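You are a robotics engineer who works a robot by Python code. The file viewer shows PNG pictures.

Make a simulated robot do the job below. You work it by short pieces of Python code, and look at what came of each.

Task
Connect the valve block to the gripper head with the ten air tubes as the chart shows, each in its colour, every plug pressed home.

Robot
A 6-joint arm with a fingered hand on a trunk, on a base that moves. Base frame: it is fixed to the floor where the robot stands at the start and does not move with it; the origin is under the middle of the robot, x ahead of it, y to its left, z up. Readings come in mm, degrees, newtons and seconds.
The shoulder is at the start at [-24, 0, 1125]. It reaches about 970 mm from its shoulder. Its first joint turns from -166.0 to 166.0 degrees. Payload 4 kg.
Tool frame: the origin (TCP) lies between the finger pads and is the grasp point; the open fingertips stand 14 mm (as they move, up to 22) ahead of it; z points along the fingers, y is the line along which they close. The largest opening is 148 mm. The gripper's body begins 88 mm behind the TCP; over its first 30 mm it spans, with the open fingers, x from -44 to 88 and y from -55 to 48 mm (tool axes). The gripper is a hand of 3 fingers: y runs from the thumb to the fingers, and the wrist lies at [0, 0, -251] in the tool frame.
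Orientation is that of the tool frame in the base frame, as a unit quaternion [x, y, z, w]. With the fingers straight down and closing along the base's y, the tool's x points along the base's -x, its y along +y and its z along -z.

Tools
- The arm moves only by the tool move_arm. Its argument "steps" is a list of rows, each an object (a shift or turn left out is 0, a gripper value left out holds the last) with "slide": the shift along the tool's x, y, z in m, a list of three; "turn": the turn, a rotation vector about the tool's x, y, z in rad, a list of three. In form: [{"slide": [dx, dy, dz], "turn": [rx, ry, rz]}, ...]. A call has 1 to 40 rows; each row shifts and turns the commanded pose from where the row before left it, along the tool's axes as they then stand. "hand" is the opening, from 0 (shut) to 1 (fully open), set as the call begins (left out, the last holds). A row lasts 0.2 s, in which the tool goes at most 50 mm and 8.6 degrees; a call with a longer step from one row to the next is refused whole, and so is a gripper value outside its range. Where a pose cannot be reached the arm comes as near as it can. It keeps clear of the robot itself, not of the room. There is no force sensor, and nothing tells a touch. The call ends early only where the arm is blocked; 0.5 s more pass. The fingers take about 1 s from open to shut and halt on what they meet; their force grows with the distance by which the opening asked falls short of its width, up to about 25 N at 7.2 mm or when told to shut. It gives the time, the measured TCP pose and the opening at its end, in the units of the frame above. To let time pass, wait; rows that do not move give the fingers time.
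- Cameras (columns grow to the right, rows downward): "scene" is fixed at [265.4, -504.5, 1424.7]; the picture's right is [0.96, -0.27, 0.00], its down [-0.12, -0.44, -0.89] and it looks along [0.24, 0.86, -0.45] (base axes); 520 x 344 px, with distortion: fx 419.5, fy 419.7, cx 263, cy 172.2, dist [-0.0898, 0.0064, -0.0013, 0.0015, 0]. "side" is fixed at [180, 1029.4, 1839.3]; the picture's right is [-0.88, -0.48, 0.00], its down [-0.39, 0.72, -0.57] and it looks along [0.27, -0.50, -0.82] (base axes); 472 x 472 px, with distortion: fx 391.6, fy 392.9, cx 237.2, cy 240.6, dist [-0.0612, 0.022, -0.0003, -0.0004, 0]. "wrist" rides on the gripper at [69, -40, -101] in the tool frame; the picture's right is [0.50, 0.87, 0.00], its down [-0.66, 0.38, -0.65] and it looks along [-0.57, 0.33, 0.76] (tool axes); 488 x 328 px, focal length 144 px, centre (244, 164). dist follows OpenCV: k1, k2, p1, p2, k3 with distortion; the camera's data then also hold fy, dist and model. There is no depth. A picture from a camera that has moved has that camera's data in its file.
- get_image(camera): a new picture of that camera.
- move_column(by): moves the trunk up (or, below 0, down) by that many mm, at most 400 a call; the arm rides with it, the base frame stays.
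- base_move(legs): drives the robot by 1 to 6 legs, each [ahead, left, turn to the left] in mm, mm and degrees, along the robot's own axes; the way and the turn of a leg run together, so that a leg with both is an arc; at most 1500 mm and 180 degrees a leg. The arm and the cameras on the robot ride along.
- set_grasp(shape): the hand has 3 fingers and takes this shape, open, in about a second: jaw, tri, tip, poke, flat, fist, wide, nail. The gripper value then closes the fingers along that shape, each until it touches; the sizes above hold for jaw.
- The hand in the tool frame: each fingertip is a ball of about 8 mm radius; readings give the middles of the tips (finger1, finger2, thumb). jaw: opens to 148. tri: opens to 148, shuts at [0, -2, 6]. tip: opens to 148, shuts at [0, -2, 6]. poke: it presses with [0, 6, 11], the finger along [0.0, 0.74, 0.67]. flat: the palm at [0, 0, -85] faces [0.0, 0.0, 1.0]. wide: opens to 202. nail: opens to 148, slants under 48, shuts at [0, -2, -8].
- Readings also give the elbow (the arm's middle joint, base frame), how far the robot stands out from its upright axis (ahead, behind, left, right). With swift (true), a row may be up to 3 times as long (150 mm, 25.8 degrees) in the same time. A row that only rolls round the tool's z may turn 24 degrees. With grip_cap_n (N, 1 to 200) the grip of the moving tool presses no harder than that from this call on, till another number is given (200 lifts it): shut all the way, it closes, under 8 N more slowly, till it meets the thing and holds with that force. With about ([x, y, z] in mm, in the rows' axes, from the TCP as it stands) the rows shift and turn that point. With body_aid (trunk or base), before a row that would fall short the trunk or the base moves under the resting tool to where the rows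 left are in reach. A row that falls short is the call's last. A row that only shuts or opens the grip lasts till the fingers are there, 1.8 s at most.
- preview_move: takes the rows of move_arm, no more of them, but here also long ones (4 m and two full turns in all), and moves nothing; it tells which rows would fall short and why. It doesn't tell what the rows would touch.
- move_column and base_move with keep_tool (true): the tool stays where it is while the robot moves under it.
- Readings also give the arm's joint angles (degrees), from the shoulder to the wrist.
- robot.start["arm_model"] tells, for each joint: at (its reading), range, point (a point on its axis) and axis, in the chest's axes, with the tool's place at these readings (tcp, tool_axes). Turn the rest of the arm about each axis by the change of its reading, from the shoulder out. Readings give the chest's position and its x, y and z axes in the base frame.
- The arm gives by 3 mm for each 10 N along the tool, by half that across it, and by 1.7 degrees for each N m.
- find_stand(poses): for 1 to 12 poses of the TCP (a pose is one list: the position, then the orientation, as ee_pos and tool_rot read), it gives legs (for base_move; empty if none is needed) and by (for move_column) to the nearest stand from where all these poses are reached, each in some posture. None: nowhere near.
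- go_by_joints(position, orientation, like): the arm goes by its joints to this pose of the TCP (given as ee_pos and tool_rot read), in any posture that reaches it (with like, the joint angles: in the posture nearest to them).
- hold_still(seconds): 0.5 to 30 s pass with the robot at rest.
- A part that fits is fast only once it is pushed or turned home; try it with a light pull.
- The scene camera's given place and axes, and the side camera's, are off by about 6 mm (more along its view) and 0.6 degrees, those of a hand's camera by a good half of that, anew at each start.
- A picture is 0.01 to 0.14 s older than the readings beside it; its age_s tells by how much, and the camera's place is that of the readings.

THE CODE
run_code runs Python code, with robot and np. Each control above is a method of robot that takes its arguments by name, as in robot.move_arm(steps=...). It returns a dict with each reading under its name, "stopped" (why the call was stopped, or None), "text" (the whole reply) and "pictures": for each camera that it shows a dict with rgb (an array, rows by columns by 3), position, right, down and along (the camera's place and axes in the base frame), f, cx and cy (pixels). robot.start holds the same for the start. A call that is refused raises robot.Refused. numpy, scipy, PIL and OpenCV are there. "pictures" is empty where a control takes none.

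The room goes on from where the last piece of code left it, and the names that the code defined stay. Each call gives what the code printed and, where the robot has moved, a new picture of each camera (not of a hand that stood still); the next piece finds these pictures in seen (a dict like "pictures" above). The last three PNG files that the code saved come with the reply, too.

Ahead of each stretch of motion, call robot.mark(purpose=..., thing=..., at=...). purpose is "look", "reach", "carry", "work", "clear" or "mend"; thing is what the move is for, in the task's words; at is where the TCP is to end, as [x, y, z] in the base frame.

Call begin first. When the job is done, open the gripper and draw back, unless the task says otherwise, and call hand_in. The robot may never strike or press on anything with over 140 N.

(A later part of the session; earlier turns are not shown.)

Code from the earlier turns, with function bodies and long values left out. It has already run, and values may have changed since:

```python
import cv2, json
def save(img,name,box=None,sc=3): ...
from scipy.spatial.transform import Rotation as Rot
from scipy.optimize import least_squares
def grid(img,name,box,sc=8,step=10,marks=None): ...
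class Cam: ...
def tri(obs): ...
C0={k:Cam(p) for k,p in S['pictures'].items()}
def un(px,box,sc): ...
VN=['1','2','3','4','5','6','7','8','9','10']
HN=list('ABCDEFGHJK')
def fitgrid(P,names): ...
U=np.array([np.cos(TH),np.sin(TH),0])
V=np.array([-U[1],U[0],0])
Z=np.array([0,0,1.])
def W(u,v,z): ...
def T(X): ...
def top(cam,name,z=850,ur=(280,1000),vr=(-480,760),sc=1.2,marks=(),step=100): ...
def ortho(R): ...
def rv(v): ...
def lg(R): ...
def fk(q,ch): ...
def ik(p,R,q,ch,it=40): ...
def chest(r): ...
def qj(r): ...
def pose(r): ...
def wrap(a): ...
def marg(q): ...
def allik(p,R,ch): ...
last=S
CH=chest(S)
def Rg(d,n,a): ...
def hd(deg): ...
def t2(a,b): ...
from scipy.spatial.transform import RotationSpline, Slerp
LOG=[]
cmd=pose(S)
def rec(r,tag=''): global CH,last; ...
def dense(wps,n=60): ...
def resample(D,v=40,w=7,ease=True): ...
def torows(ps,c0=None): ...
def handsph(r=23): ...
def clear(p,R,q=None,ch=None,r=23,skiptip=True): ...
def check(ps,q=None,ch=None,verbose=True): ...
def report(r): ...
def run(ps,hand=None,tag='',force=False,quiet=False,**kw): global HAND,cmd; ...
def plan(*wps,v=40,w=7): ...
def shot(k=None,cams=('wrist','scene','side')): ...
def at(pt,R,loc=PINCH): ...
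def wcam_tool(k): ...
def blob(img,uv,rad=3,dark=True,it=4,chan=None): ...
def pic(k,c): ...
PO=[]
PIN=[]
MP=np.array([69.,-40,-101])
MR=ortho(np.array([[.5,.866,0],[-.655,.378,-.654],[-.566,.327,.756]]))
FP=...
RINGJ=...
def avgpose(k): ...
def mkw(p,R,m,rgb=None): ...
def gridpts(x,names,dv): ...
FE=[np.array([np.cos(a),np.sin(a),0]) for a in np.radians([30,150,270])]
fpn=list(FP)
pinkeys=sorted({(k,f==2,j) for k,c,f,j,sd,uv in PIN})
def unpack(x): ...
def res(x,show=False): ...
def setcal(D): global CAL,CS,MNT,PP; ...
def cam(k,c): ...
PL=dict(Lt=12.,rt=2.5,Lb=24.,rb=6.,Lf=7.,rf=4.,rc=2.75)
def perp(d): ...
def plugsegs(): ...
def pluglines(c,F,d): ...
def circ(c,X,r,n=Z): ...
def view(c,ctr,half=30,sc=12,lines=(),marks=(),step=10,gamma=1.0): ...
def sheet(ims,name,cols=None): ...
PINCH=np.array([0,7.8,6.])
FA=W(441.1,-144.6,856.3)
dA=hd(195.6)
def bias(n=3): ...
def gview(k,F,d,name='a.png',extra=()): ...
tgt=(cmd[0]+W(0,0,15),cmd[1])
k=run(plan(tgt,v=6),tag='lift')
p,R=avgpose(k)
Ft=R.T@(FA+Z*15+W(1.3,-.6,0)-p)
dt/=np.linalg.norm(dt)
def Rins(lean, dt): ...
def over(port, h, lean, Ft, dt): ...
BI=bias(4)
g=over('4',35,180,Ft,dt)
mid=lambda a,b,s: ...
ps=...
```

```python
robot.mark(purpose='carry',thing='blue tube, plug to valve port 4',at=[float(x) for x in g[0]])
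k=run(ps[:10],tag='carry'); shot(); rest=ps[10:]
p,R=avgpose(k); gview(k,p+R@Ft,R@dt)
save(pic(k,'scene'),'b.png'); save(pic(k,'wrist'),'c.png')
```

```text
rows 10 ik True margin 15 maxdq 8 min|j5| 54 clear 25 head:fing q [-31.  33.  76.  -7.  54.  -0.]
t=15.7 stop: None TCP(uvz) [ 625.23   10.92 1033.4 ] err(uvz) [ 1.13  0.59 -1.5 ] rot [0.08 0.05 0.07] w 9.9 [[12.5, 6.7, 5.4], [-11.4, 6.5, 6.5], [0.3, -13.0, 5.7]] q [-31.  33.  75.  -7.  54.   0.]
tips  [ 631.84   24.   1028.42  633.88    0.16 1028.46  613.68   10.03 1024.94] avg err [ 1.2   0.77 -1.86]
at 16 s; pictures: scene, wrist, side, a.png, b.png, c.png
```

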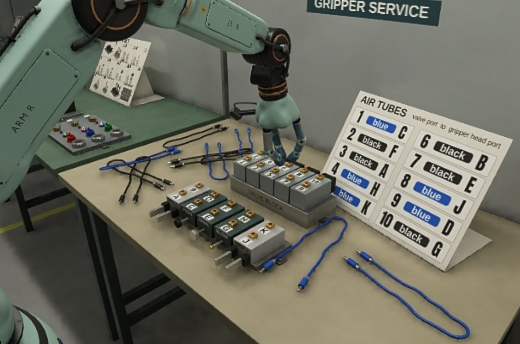

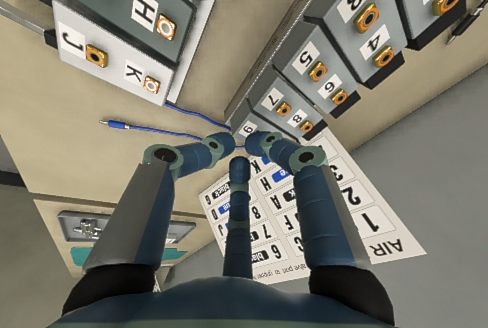

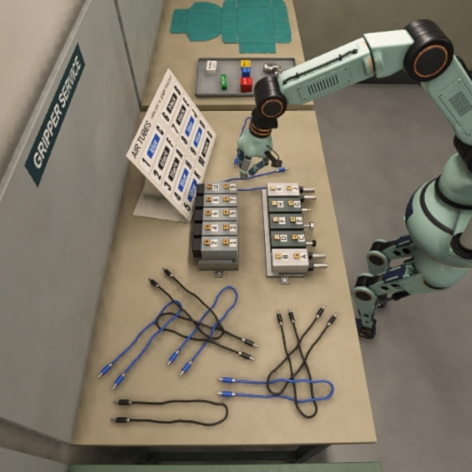

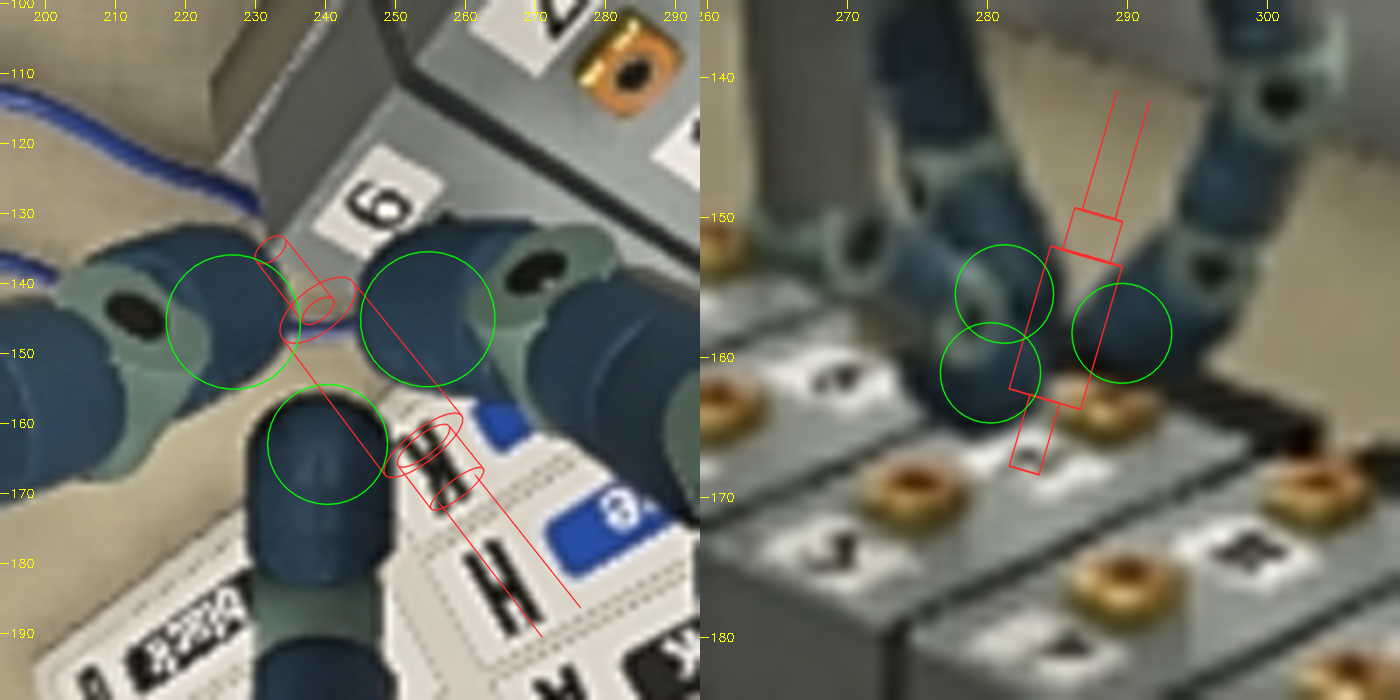

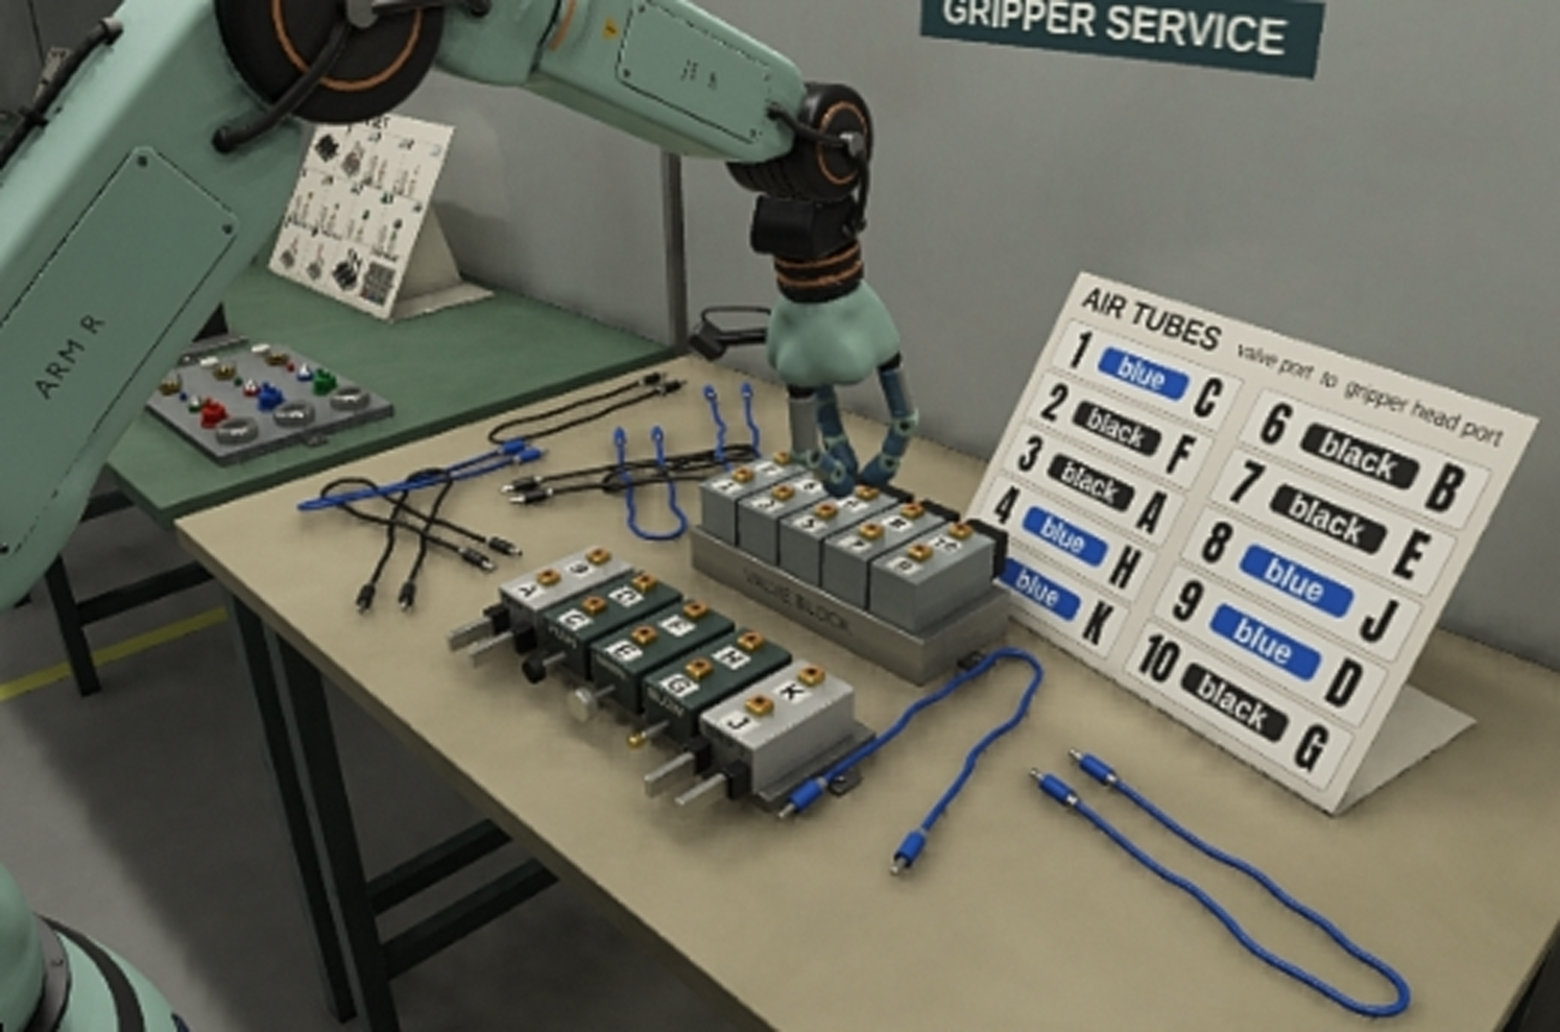

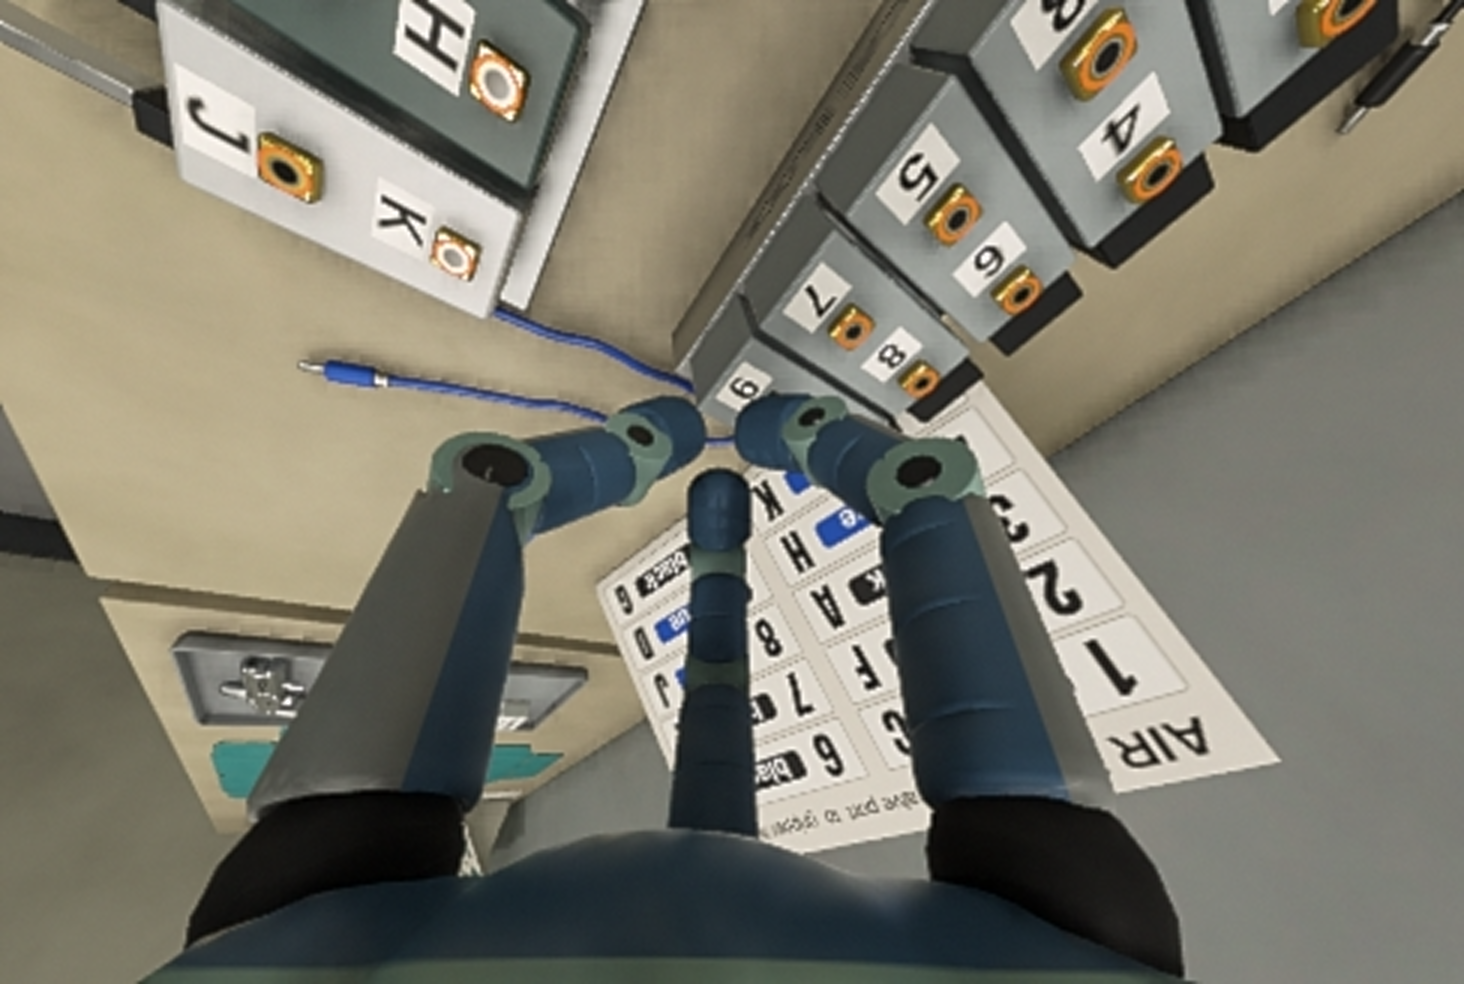

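```python
def patch(c,X,half=11,res=.125):
    g=np.arange(half,-half-1e-6,-res); vv,uu=np.meshgrid(g,g)
    px=c.proj(X+uu[...,None]*U+vv[...,None]*V).astype(np.float32)
    return cv2.remap(np.ascontiguousarray(c.rgb),px[...,0],px[...,1],cv2.INTER_CUBIC,borderMode=cv2.BORDER_CONSTANT)
def patches(c,names,name,cols=5):
    ims=[]
    for n in names:
        im=patch(c,PP[n],res=.08).copy(); h=im.shape[0]//2
        for r in (3,7.2): cv2.circle(im,(h,h),int(r/.08),(0,255,255),1)
        cv2.putText(im,n,(4,16),0,.6,(255,0,0),2); ims.append(im)
    sheet(ims,name,cols)
K9=k; print(k)
patches(cam(k,'wrist'),['J','K','H','3','4','5','6','7','8','2'],'a.png')
a=top(cam(k,'scene'),None,856,(400,760),(-300,-40),3,step=20); b=top(cam(k,'wrist'),None,856,(400,760),(-300,-40),3,step=20); sheet([a,b],'b.png')
```

```text
9
at 16 s; pictures: a.png, b.png
```

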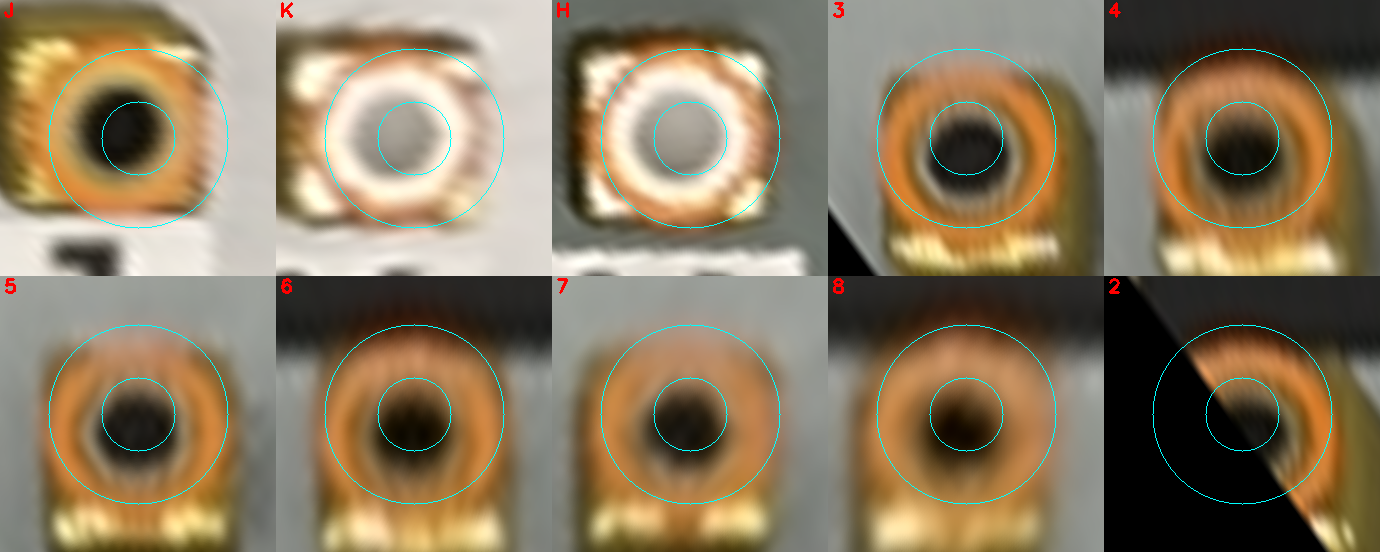

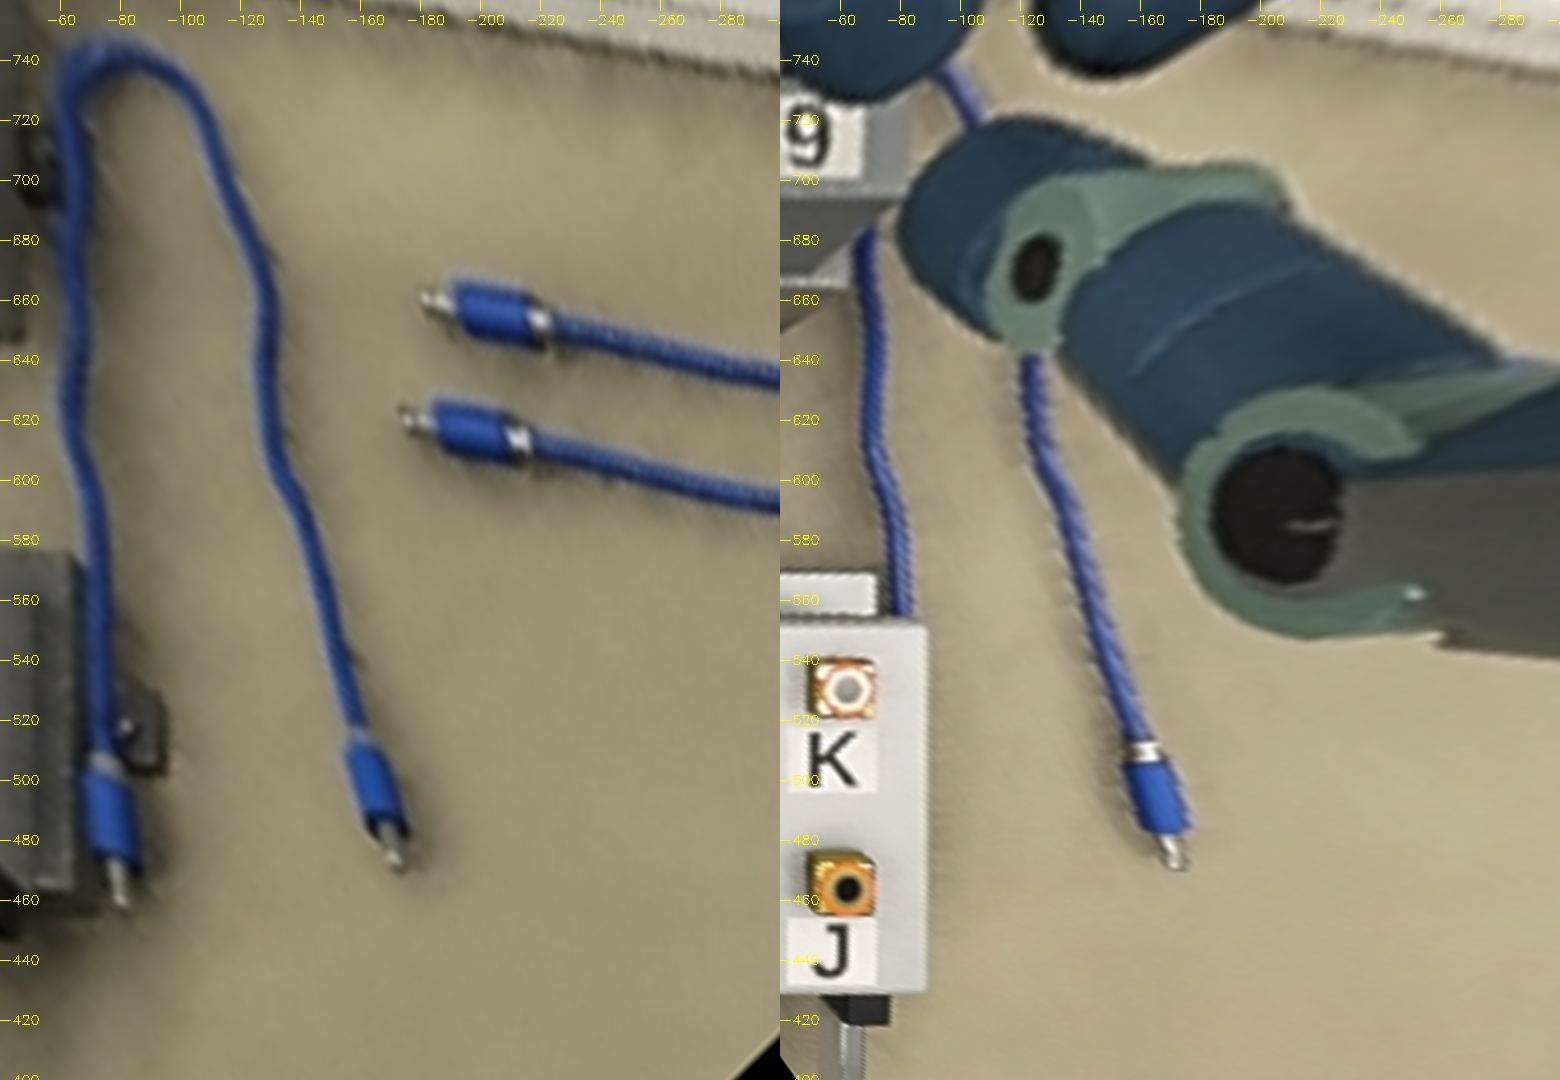

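```python
def findport(c,X,off=(0,0),search=3.5):
    # centre of the dark (or grey, in glare) disc in the rectified top of the fitting
    res=.125; im=patch(c,X+W(off[0],off[1],0),11,res).astype(np.float32); g=im[...,0]
    n=int(5.2/res); yy,xx=np.mgrid[-n:n+1,-n:n+1]*res; r=np.hypot(xx,yy)
    t=np.clip((r-3.1)/.8,-1,1).astype(np.float32); m=(r<=5.2).astype(np.float32); t=(t-(t*m).sum()/m.sum())*m
    sc=cv2.filter2D(g,-1,t); g1=cv2.filter2D(g,-1,m/m.sum()); g2=cv2.filter2D(g*g,-1,m/m.sum())
    ncc=sc/np.sqrt((t*t).sum()*m.sum()*np.maximum(g2-g1*g1,1))
    h=g.shape[0]//2; s=int(search/res); sub=sc[h-s:h+s+1,h-s:h+s+1]; i,j=np.unravel_index(sub.argmax(),sub.shape)
    du,dv=-(i-s)*res+off[0],-(j-s)*res+off[1]
    return c.proj(X+W(du,dv,0)),np.array([du,dv]),float(ncc[h-s+i,h-s+j])
PO=[o for o in PO if not(o[1]=='scene' and o[2] in('2','4','6'))]
def addports(k,names,s=.25,th=.75):
    c=cam(k,'wrist')
    for n in names:
        uv,o,q=findport(c,PP[n]); print(n,o,'%.2f'%q,end=' | ')
        if q>th: PO.append((k,'wrist',n,uv,s))
    print()
addports(9,['J','K','H','3','4','5','6','7','8'])
EX=[]  # extra residual hooks
def bundle(show=False,free_f=True):
    global APs
    ks=sorted({o[0] for o in PO}|{0,1,2}); APs={k:avgpose(k) for k in ks}
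    def unp(x):
        i=0;d={}
        for nm,n in [('scene',6),('side',6),('m',6),('gv',4),('gh',4),('fp',3*len(fpn)),('pin',2*len(pinkeys)),('w',4),('ring',1),('f',3),('ps',6*len(ks))]:
            d[nm]=x[i:i+n]; i+=n
        return d
    def rs(x,show=False):
        d=unp(x); r=[]
        cs={'scene':C0['scene'].adj(d['scene']),'side':C0['side'].adj(d['side'])}
        ps={k:(APs[k][0]+d['ps'][6*i:6*i+3],rv(d['ps'][6*i+3:6*i+6])@APs[k][1]) for i,k in enumerate(ks)}
        cw={k:mkw(*ps[k],d['m'],None,d['f']) for k in ks}
        g=lambda k,c: cw[k] if c=='wrist' else cs[c]
        for c in ('scene','side'): r+=[d[c][:3]/[4,4,7],d[c][3:]/np.radians(.5)]
        r+=[d['m'][:3]/[2.5,2.5,4],d['m'][3:]/np.radians(.35),d['f']/([.7,.5,.5] if free_f else 1e-3)]
        r.append(d['ps']/np.tile([.4]*3+[np.radians(.06)]*3,len(ks)))
        P_={**gridpts(d['gv'],VN,52),**gridpts(d['gh'],HN,64)}
        for k,c,n,uv,s in PO:
            e=g(k,c).proj(P_[n])-uv; r.append(e/s)
            if show and np.abs(e).max()>1.8*s: print(k,c,n,e)
        for i,n in enumerate(fpn):
            for k,c,uv,s in FP[n]: r.append((g(k,c).proj(d['fp'][3*i:3*i+3])-uv)/s)
        for k,c,f,j,sd,uv in PIN:
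            i=pinkeys.index((k,f==2,j)); rr,zz=d['pin'][2*i:2*i+2]; X=FE[f]*rr+Z*zz+np.cross(Z,FE[f])*sd*d['w'][(f==2)*2+j-1]
            r.append((g(k,c).proj(ps[k][0]+ps[k][1]@X)-uv)/.4)
        r.append((d['w']-[10,9,10,9])/1.5); r.append((d['w'][:2]-d['w'][2:])/.7)
        X=cw[2].onz(np.array(RINGJ),P_['J'][2]); r.append((np.linalg.norm(X-P_['J'],axis=1)-d['ring'])/.2); r.append((d['ring']-7)/1)
        return np.concatenate(r)
    x0=np.r_[CAL['scene'],CAL['side'],CAL['m'],CAL['gv'],CAL['gh'],CAL['fp'],CAL['pin'],CAL['w'],CAL['ring'],CAL.get('f',np.zeros(3)),np.zeros(6*len(ks))]
    sol=least_squares(rs,x0,x_scale='jac',loss='soft_l1',max_nfev=40); d=unp(sol.x); rs(sol.x,show)
    s_=unp(np.sqrt(np.diag(np.linalg.inv(sol.jac.T@sol.jac)))); print('cost',sol.cost,len(sol.fun))
    for nm in ('scene','side','m'): print(nm,d[nm][:3],np.degrees(d[nm][3:]),'+-',s_[nm][:3],np.degrees(s_[nm][3:]))
    for nm in ('gv','gh'): print(nm,T(d[nm][:3]),np.degrees(d[nm][3]),s_[nm])
    print('f',d['f'],s_['f']); 
    if show: print(dict(zip(ks,d['ps'].reshape(-1,6)[:,:3])))
    return d
def mkw(p,R,m,rgb=None,f=None):
    f=CAL.get('f',np.zeros(3)) if f is None else f
    c=C0['wrist'].copy(); c.p=p+R@MP; c.R=MR@R.T; c=c.adj(m); c.rgb=rgb; c.cx=243.5+f[1]; c.cy=163.5+f[2]; c.fx=c.fy=144.3+f[0]; return c
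D=bundle(True); setcal(D)
FB=W(483.5,-168.3,856.3); dB=hd(196)
ims=[view(cam(9,c),cam(9,c).proj(FB-dB*10),h,s,pluglines(cam(9,c),FB,dB)) for c,h,s in [('wrist',25,14),('scene',14,25)]]; sheet(ims,'a.png')
```

```text
J [0.62 1.5 ] 0.97 | K [0.  1.5] 0.97 | H [-0.12  1.  ] 0.92 | 3 [-1.5  -0.25] 0.98 | 4 [-1.5  0. ] 0.95 | 5 [-1.38  0.  ] 0.98 | 6 [-1.5   0.12] 0.96 | 7 [-1.38  0.38] 0.97 | 8 [-1.5   0.62] 0.95 | 
cost 15.425543932988576 266
scene [ 2.08 -2.25  6.23] [-0.12  0.16 -0.18] +- [1.39 1.74 1.64] [0.1  0.11 0.1 ]
side [ 0.85 -0.37 -6.71] [0.08 0.04 0.11] +- [3.43 3.26 3.18] [0.17 0.17 0.18]
m [3.2  0.38 7.62] [-0.1  -0.05  0.4 ] +- [0.79 0.6  0.73] [0.11 0.1  0.12]
gv [712.33  95.91 949.43] 29.31714912828076 [0.86 0.61 1.04 0.  ]
gh [511.97  95.83 913.64] 29.355163160033413 [0.79 0.68 0.91 0.  ]
f [-0.13 -0.18 -0.3 ] [0.43 0.31 0.33]
{0: array([-0.1 ,  0.1 ,  0.07]), 1: array([-0.2 , -0.23, -0.11]), 2: array([ 0.18,  0.06, -0.05]), 9: array([0.11, 0.02, 0.06])}
at 16 s; pictures: a.png
```

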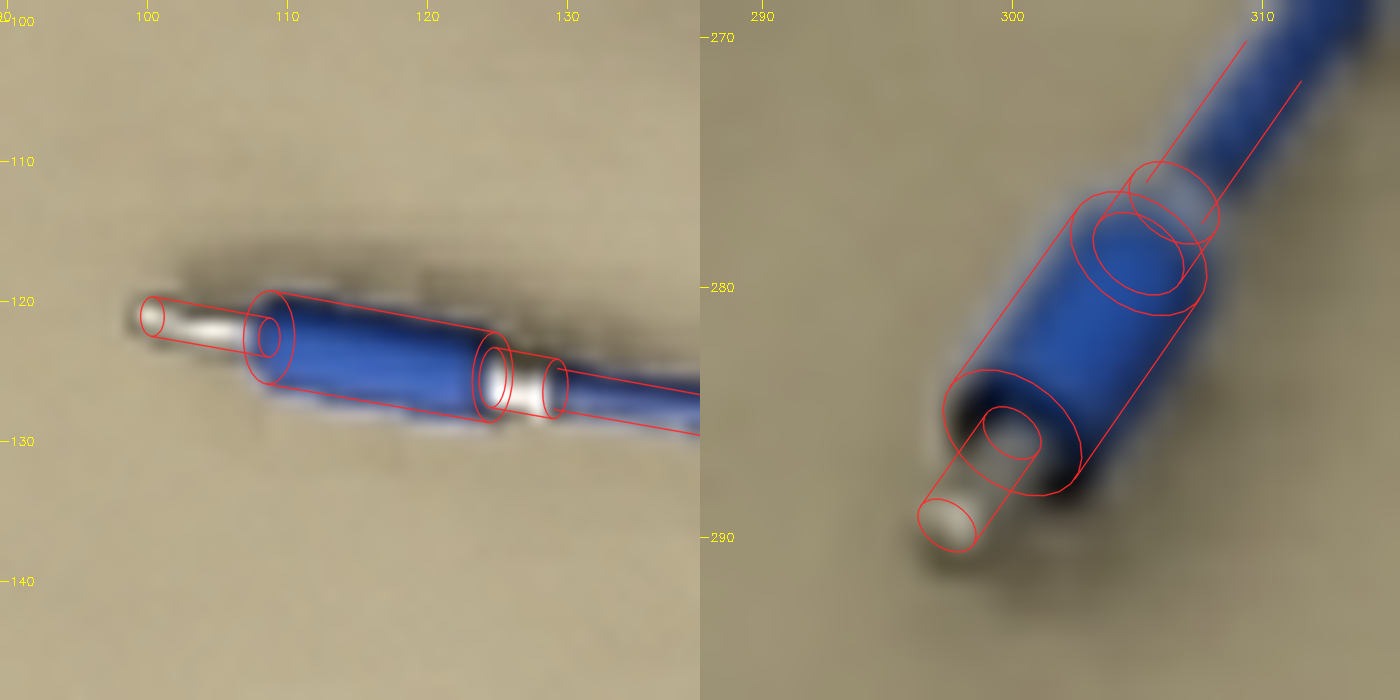

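```python
FB=W(483.0,-168.6,856.0); dB=hd(196)
BI=np.mean([avgpose(k)[0]-LOG[k]['cmd'][0] for k in (2,3,8)],0); print(T(BI))
def grasppose(F,d,a=50,back=19,zc=858.5,ropen=21.3,press=0.):
    # tool pose with the two open fingertips resting on the table (press mm lower), pinch point `back` behind the front face
    R=Rg(d,Z,a); X=F-back*d; X[2]=zc+(ropen/2-PINCH[1])*np.sin(np.radians(a))-press
    return at(X-BI,R)
gB=grasppose(FB,dB,press=1.0)
ps=plan((W(530,-130,960),mid(cmd[1],gB[1],.7)),(gB[0]+Z*35,gB[1]),(gB[0]+Z*12,gB[1]))+resample(dense([(gB[0]+Z*12,gB[1]),gB]),6)
robot.mark(purpose='mend',thing='blue tube, plug',at=[float(x) for x in gB[0]])
k=run(ps,hand=.18,tag='downB'); shot(); LOG[k]['touch']=True
gview(k,FB,dB)
```

```text
[ 0.98  0.21 -1.23]
rows 16 ik True margin -2 maxdq 9 min|j5| 58 clear 20 table:fing q [-19.  80.  22. -24. 117. -27.]
Traceback (most recent call last):
  File "code23", line 11, in <module>
    k=run(ps,hand=.18,tag='downB'); shot(); LOG[k]['touch']=True
  File "code7", line 74, in run
    if not force and (not ok or md>25 or cl[0]<0): raise RuntimeError('path not ok %s %s %s'%(ok,md,cl))
                                                   ^^^^^^^^^^^^^^^^^^^^^^^^^^^^^^^^^^^^^^^^^^^^^^^^^^^^^
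RuntimeError: path not ok False 8.884274081178447 (np.float64(20.294852182203726), 'table:fing')
at 16 s; pictures: none, as the robot has not moved
```

```python
def chat(u,v,head=29.3,ch0=None,base0=None):
    ch0=ch0 or CH; b0=np.array(base0 or last['robot x, y, heading']); Rz=rv([0,0,np.radians(head-b0[2])])
    return (W(u,v,0)+Rz@(ch0[0]-[b0[0],b0[1],0]),Rz@ch0[1])
tests=[('B',gB),('B+40',(gB[0]+40*Z,gB[1])),('R2a',grasppose(W(659,-192,856),hd(82))),('R2b',grasppose(W(618,-186,856),hd(82)))]+[(n,over(n,0,180,Ft,dt)) for n in ('4','5','9','H','K','J','D')]
for u,v in [(80,-60),(110,-40),(110,-120),(130,-150)]:
    ch=chat(u,v); print(u,v)
    for n,g_ in tests: print('   ',n,[(q.round(),marg(q).min().round()) for q in allik(*g_,ch)][:1],clear(*g_))
```

```text
80 -60
    B [(array([  5.,  58.,  68., -15.,  94., -15.]), np.float64(21.0))] (np.float64(20.294852182203726), 'table:fing')
    B+40 [(array([  5.,  54.,  70., -15.,  97., -16.]), np.float64(18.0))] (np.float64(47.78014626469296), 'head:fing')
    R2a [(array([30., 65., 55., 49., 83., 47.]), np.float64(32.0))] (np.float64(21.294852182203726), 'table:fing')
    R2b [(array([32., 59., 69., 49., 79., 40.]), np.float64(36.0))] (np.float64(21.294852182203726), 'table:fing')
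    4 [(array([-22.,  34.,  92., -65.,  18.,  79.]), np.float64(55.0))] (np.float64(28.277650146662722), 'valve:fing')
    5 [(array([-19.,  27., 108., -91.,  14., 104.]), np.float64(39.0))] (np.float64(35.17034553695561), 'valve:fing')
    9 [(array([ -7.,  24., 112.,  54.,  -6., -49.]), np.float64(35.0))] (np.float64(35.15382594469641), 'valve:fing')
    H [(array([ -17.,   16.,  139., -150.,   25.,  164.]), np.float64(8.0))] (np.float64(28.484278182384628), 'head:fing')
    K [(array([ -5.,  15., 141.,   9., -24.,  -5.]), np.float64(6.0))] (np.float64(28.484278182384628), 'head:fing')
    J [(array([ -6.,  12., 150.,   9., -30.,  -4.]), np.float64(-3.0))] (np.float64(34.439689859390484), 'head:fing')
    D [(array([ -36.,   22.,  129., -115.,   28.,  143.]), np.float64(18.0))] (np.float64(28.484278182384628), 'head:fing')
110 -40
    B [(array([  7.,  54.,  77., -17.,  89., -15.]), np.float64(26.0))] (np.float64(20.294852182203726), 'table:fing')
    B+40 [(array([  7.,  50.,  78., -17.,  92., -16.]), np.float64(23.0))] (np.float64(47.78014626469296), 'head:fing')
    R2a [(array([33., 62., 61., 48., 83., 43.]), np.float64(32.0))] (np.float64(21.294852182203726), 'table:fing')
    R2b [(array([35., 57., 74., 48., 79., 37.]), np.float64(36.0))] (np.float64(21.294852182203726), 'table:fing')
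    4 [(array([-22.,  30., 101., -77.,  16.,  92.]), np.float64(46.0))] (np.float64(28.277650146662722), 'valve:fing')
    5 [(array([ -18.,   23.,  115., -106.,   14.,  119.]), np.float64(32.0))] (np.float64(35.17034553695561), 'valve:fing')
    9 [(array([ -4.,  20., 119.,  25.,  -7., -22.]), np.float64(28.0))] (np.float64(35.15382594469641), 'valve:fing')
    H [(array([-14.,  14., 145.,  23., -28., -11.]), np.float64(2.0))] (np.float64(28.484278182384628), 'head:fing')
    K [(array([ -2.,  13., 147.,   3., -27.,  -1.]), np.float64(0.0))] (np.float64(28.484278182384628), 'head:fing')
    J [(array([ -2.,  10., 155.,   3., -33.,  -1.]), np.float64(-8.0))] (np.float64(34.439689859390484), 'head:fing')
    D [(array([ -36.,   19.,  135., -120.,   30.,  150.]), np.float64(12.0))] (np.float64(28.484278182384628), 'head:fing')
110 -120
    B [(array([ -1.,  54.,  78., -12.,  89., -10.]), np.float64(26.0))] (np.float64(20.294852182203726), 'table:fing')
    B+40 [(array([ -1.,  49.,  80., -12.,  92., -10.]), np.float64(23.0))] (np.float64(47.78014626469296), 'head:fing')
    R2a [(array([27., 56., 75., 52., 74., 41.]), np.float64(41.0))] (np.float64(21.294852182203726), 'table:fing')
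    R2b [(array([28., 51., 86., 53., 71., 35.]), np.float64(44.0))] (np.float64(21.294852182203726), 'table:fing')
    4 [(array([-30.,  35.,  93., -68.,  23.,  87.]), np.float64(54.0))] (np.float64(28.277650146662722), 'valve:fing')
    5 [(array([-27.,  26., 109., -88.,  20., 107.]), np.float64(38.0))] (np.float64(35.17034553695561), 'valve:fing')
    9 [(array([ -15.,   22.,  116., -114.,   12.,  124.]), np.float64(31.0))] (np.float64(35.15382594469641), 'valve:fing')
    H [(array([ -29.,   17.,  140., -133.,   29.,  157.]), np.float64(7.0))] (np.float64(28.484278182384628), 'head:fing')
    K [(array([ -17.,   14.,  144., -152.,   28.,  166.]), np.float64(3.0))] (np.float64(28.484278182384628), 'head:fing')
    J [(array([ -21.,   11.,  153., -151.,   33.,  169.]), np.float64(-6.0))] (np.float64(34.439689859390484), 'head:fing')
    D [(array([ -45.,   24.,  126., -102.,   32.,  139.]), np.float64(21.0))] (np.float64(28.484278182384628), 'head:fing')
130 -150
    B [(array([ -4.,  52.,  83., -10.,  87.,  -7.]), np.float64(28.0))] (np.float64(20.294852182203726), 'table:fing')
    B+40 [(array([ -4.,  47.,  85., -10.,  90.,  -8.]), np.float64(25.0))] (np.float64(47.78014626469296), 'head:fing')
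    R2a [(array([25., 52., 83., 55., 70., 37.]), np.float64(45.0))] (np.float64(21.294852182203726), 'table:fing')
    R2b [(array([26., 48., 93., 56., 67., 31.]), np.float64(48.0))] (np.float64(21.294852182203726), 'table:fing')
    4 [(array([-33.,  35.,  93., -69.,  26.,  91.]), np.float64(54.0))] (np.float64(28.277650146662722), 'valve:fing')
    5 [(array([-32.,  26., 109., -87.,  23., 109.]), np.float64(38.0))] (np.float64(35.17034553695561), 'valve:fing')
    9 [(array([ -19.,   21.,  118., -110.,   15.,  124.]), np.float64(29.0))] (np.float64(35.15382594469641), 'valve:fing')
    H [(array([ -35.,   17.,  140., -125.,   31.,  154.]), np.float64(7.0))] (np.float64(28.484278182384628), 'head:fing')
    K [(array([ -24.,   14.,  146., -142.,   30.,  163.]), np.float64(1.0))] (np.float64(28.484278182384628), 'head:fing')
    J [(array([ -30.,   11.,  154., -141.,   35.,  167.]), np.float64(-7.0))] (np.float64(34.439689859390484), 'head:fing')
    D [(array([-50.,  25., 124., -97.,  35., 137.]), np.float64(23.0))] (np.float64(28.484278182384628), 'head:fing')
at 16 s; pictures: none, as the robot has not moved
```

```python
def basemove(u,v,head=None,keep=True):
    global cmd,BI
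    x,y,h=last['robot x, y, heading']; th=0 if head is None else np.radians(head-h)
    dsp=(rv([0,0,-np.radians(h)])@(W(u,v,0)-[x,y,0]))[:2]
    if abs(th)>1e-3:
        A=np.sin(th)/th; B=(1-np.cos(th))/th; dsp=np.linalg.solve([[A,-B],[B,A]],dsp)
    r=robot.base_move(legs=[[float(dsp[0]),float(dsp[1]),float(np.degrees(th))]],keep_tool=keep)
    k=rec(r,'base'); report(r); b=r['robot x, y, heading']; print('base',T(np.array([b[0],b[1],0]))[:2],b[2],r['stands out'],r['chest position'])
    if r['stopped']: print(r['text'])
    return k
robot.mark(purpose='mend',thing='blue tube, plug',at=[float(x) for x in gB[0]])
k=basemove(65,-50); shot(); print(T(avgpose(k)[0]-cmd[0]))
ps=plan((W(530,-130,960),mid(cmd[1],gB[1],.7)),(gB[0]+Z*35,gB[1]),(gB[0]+Z*20,gB[1]))
k=run(ps,hand=.18,tag='preB'); shot()
gview(k,FB,dB)
```

```text
t=17.8 stop: None TCP(uvz) [ 626.27   12.97 1033.4 ] err(uvz) [ 2.17  2.64 -1.5 ] rot [-0.01 -0.02  0.06] w 9.9 [[12.5, 6.7, 5.4], [-11.4, 6.5, 6.5], [0.3, -13.0, 5.7]] q [-37.  24.  91. -10.  48.   8.]
base [ 62.8  -48.09] 0.3 [508.0, 278.0, 382.0, 260.0] [26.1, -9.8, 1130.3]
[ 2.06  2.08 -1.47]
rows 12 ik True margin 17 maxdq 6 min|j5| 51 clear 40 table:fing q [-22.  58.  65. -20.  98. -16.]
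t=20.5 stop: None TCP(uvz) [ 499.19 -162.6   889.7 ] err(uvz) [-0.32  1.19 -1.5 ] rot [ 0.22 -0.26 -0.07] w 25.9 [[16.8, 11.7, 6.5], [-19.0, 10.0, 5.6], [-0.1, -21.2, 6.0]] q [-23.  59.  64. -19.  98. -16.]
tips  [ 497.65 -145.8   876.71  507.11 -180.33  878.48  482.27 -167.86  902.11] avg err [ 0.29  1.09 -1.41]
at 21 s; pictures: scene, wrist, side, a.png
```

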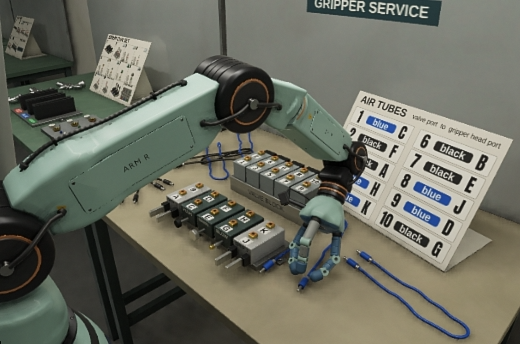

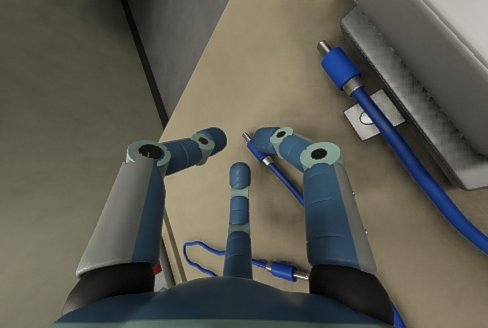

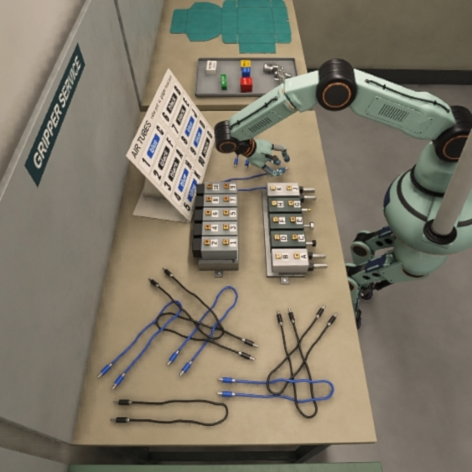

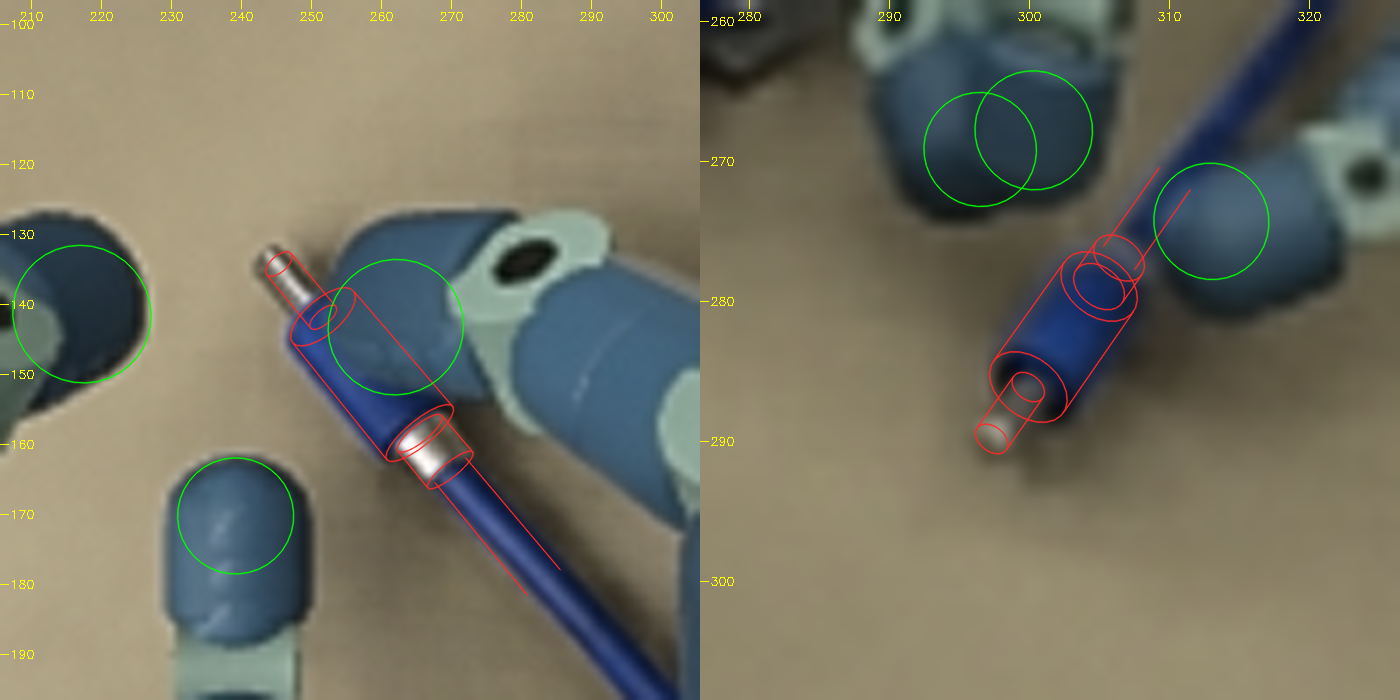

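```python
BI=W(.6,.9,-1.35)
gB=grasppose(W(482.3,-168.8,856.0),dB,press=1.2)
k=run(plan(gB,v=8),tag='downB'); shot(); LOG[k]['touch']=True
gview(k,FB,dB,'b.png')
tgt=(cmd[0]+W(0,0,-1.5),cmd[1])
k=run([tgt]*5,hand=12/148,grip_cap_n=3,tag='pinch'); shot(); LOG[k]['touch']=True
gview(k,FB,dB)
```

```text
rows 5 ik True margin 18 maxdq 1 min|j5| 96 clear 20 table:fing q [-22.  61.  64. -20.  96. -15.]
t=21.8 stop: None TCP(uvz) [ 500.44 -163.64  870.2 ] err(uvz) [ 1.25  1.04 -0.92] rot [ 0.22 -0.26 -0.07] w 26.0 [[17.5, 10.4, 5.6], [-19.1, 9.6, 5.9], [-0.1, -21.2, 6.0]] q [-22.  61.  63. -19.  96. -16.]
tips  [ 498.46 -145.7   858.74  507.83 -181.09  859.05  483.37 -168.4   882.52] avg err [ 1.73  1.45 -0.88]
rows 5 ik True margin 19 maxdq 0 min|j5| 96 clear 19 table:fing q [-22.  61.  64. -20.  96. -15.]
t=22.8 stop: None TCP(uvz) [ 501.04 -163.18  868.6 ] err(uvz) [ 1.85  1.51 -1.02] rot [ 0.22 -0.26 -0.07] w 15.7 [[12.9, 5.9, 5.2], [-13.1, 5.5, 5.6], [-0.8, -10.8, 3.2]] q [-22.  61.  63. -19.  96. -15.]
tips  [ 497.27 -150.91  860.25  503.89 -176.06  860.23  492.13 -166.67  874.24] avg err [ 1.78  1.4  -1.54]
at 23 s; pictures: scene, wrist, side, b.png, a.png
```

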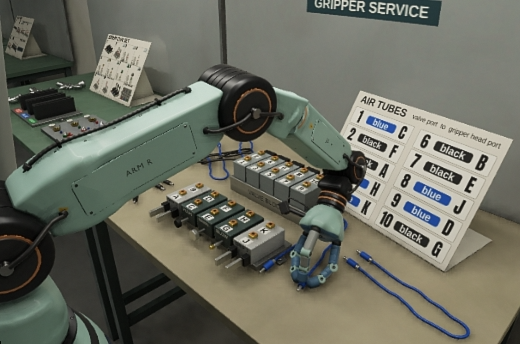

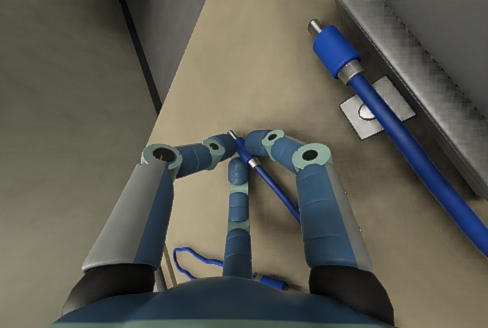

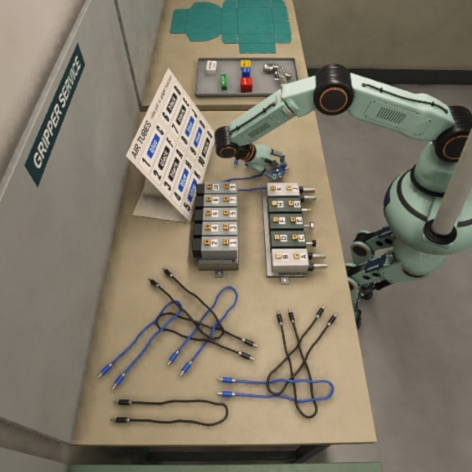

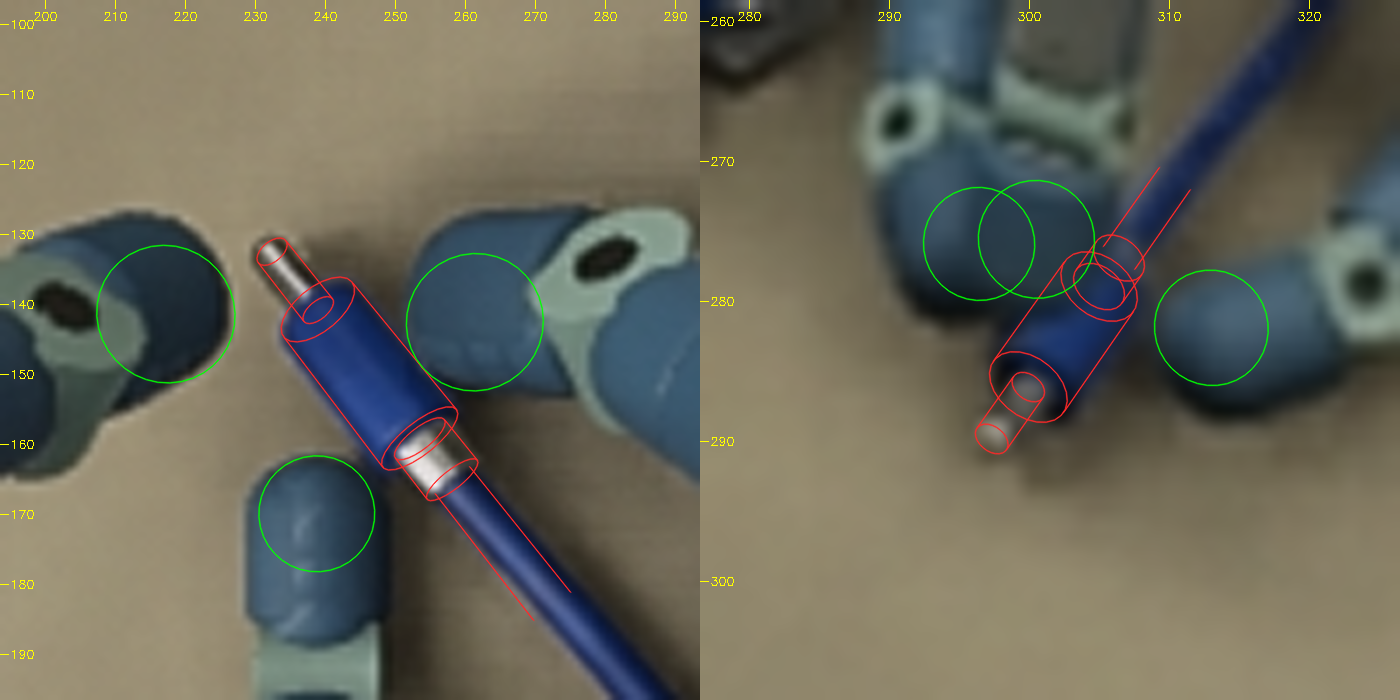

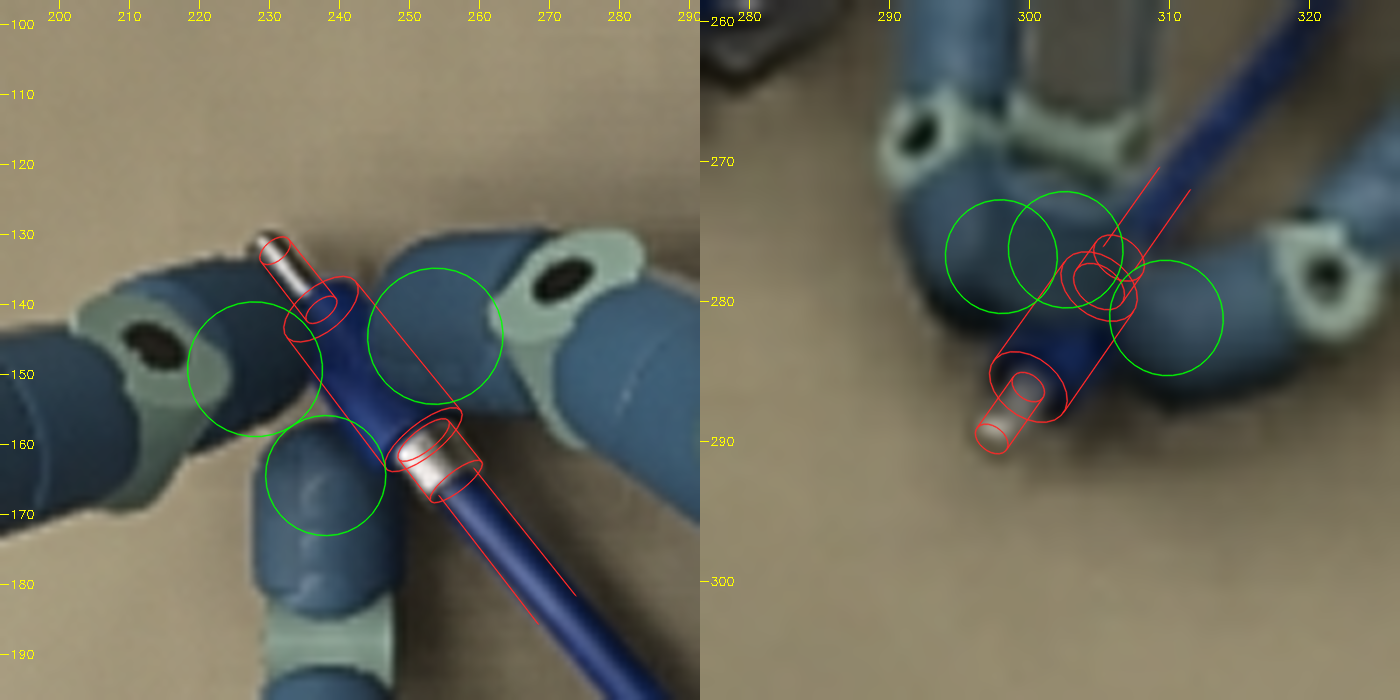

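```python
for kk in (k-2,k-1,k):
    print(kk,LOG[kk]['tag'],'scene tip',blob(pic(kk,'scene'),(297.5,289.3),2,dark=False), 'tube',)
ims=[view(cam(kk,'scene'),(305,280),16,15,step=5) for kk in (k-2,k-1,k)]+[view(cam(kk,'wrist'),(243,150),30,8) for kk in (k-2,k-1,k)]
sheet(ims,'a.png',3)
```

```text
11 preB scene tip [297.67 289.18] tube
12 downB scene tip [297.57 289.27] tube
13 pinch scene tip [297.67 289.02] tube
at 23 s; pictures: a.png
```

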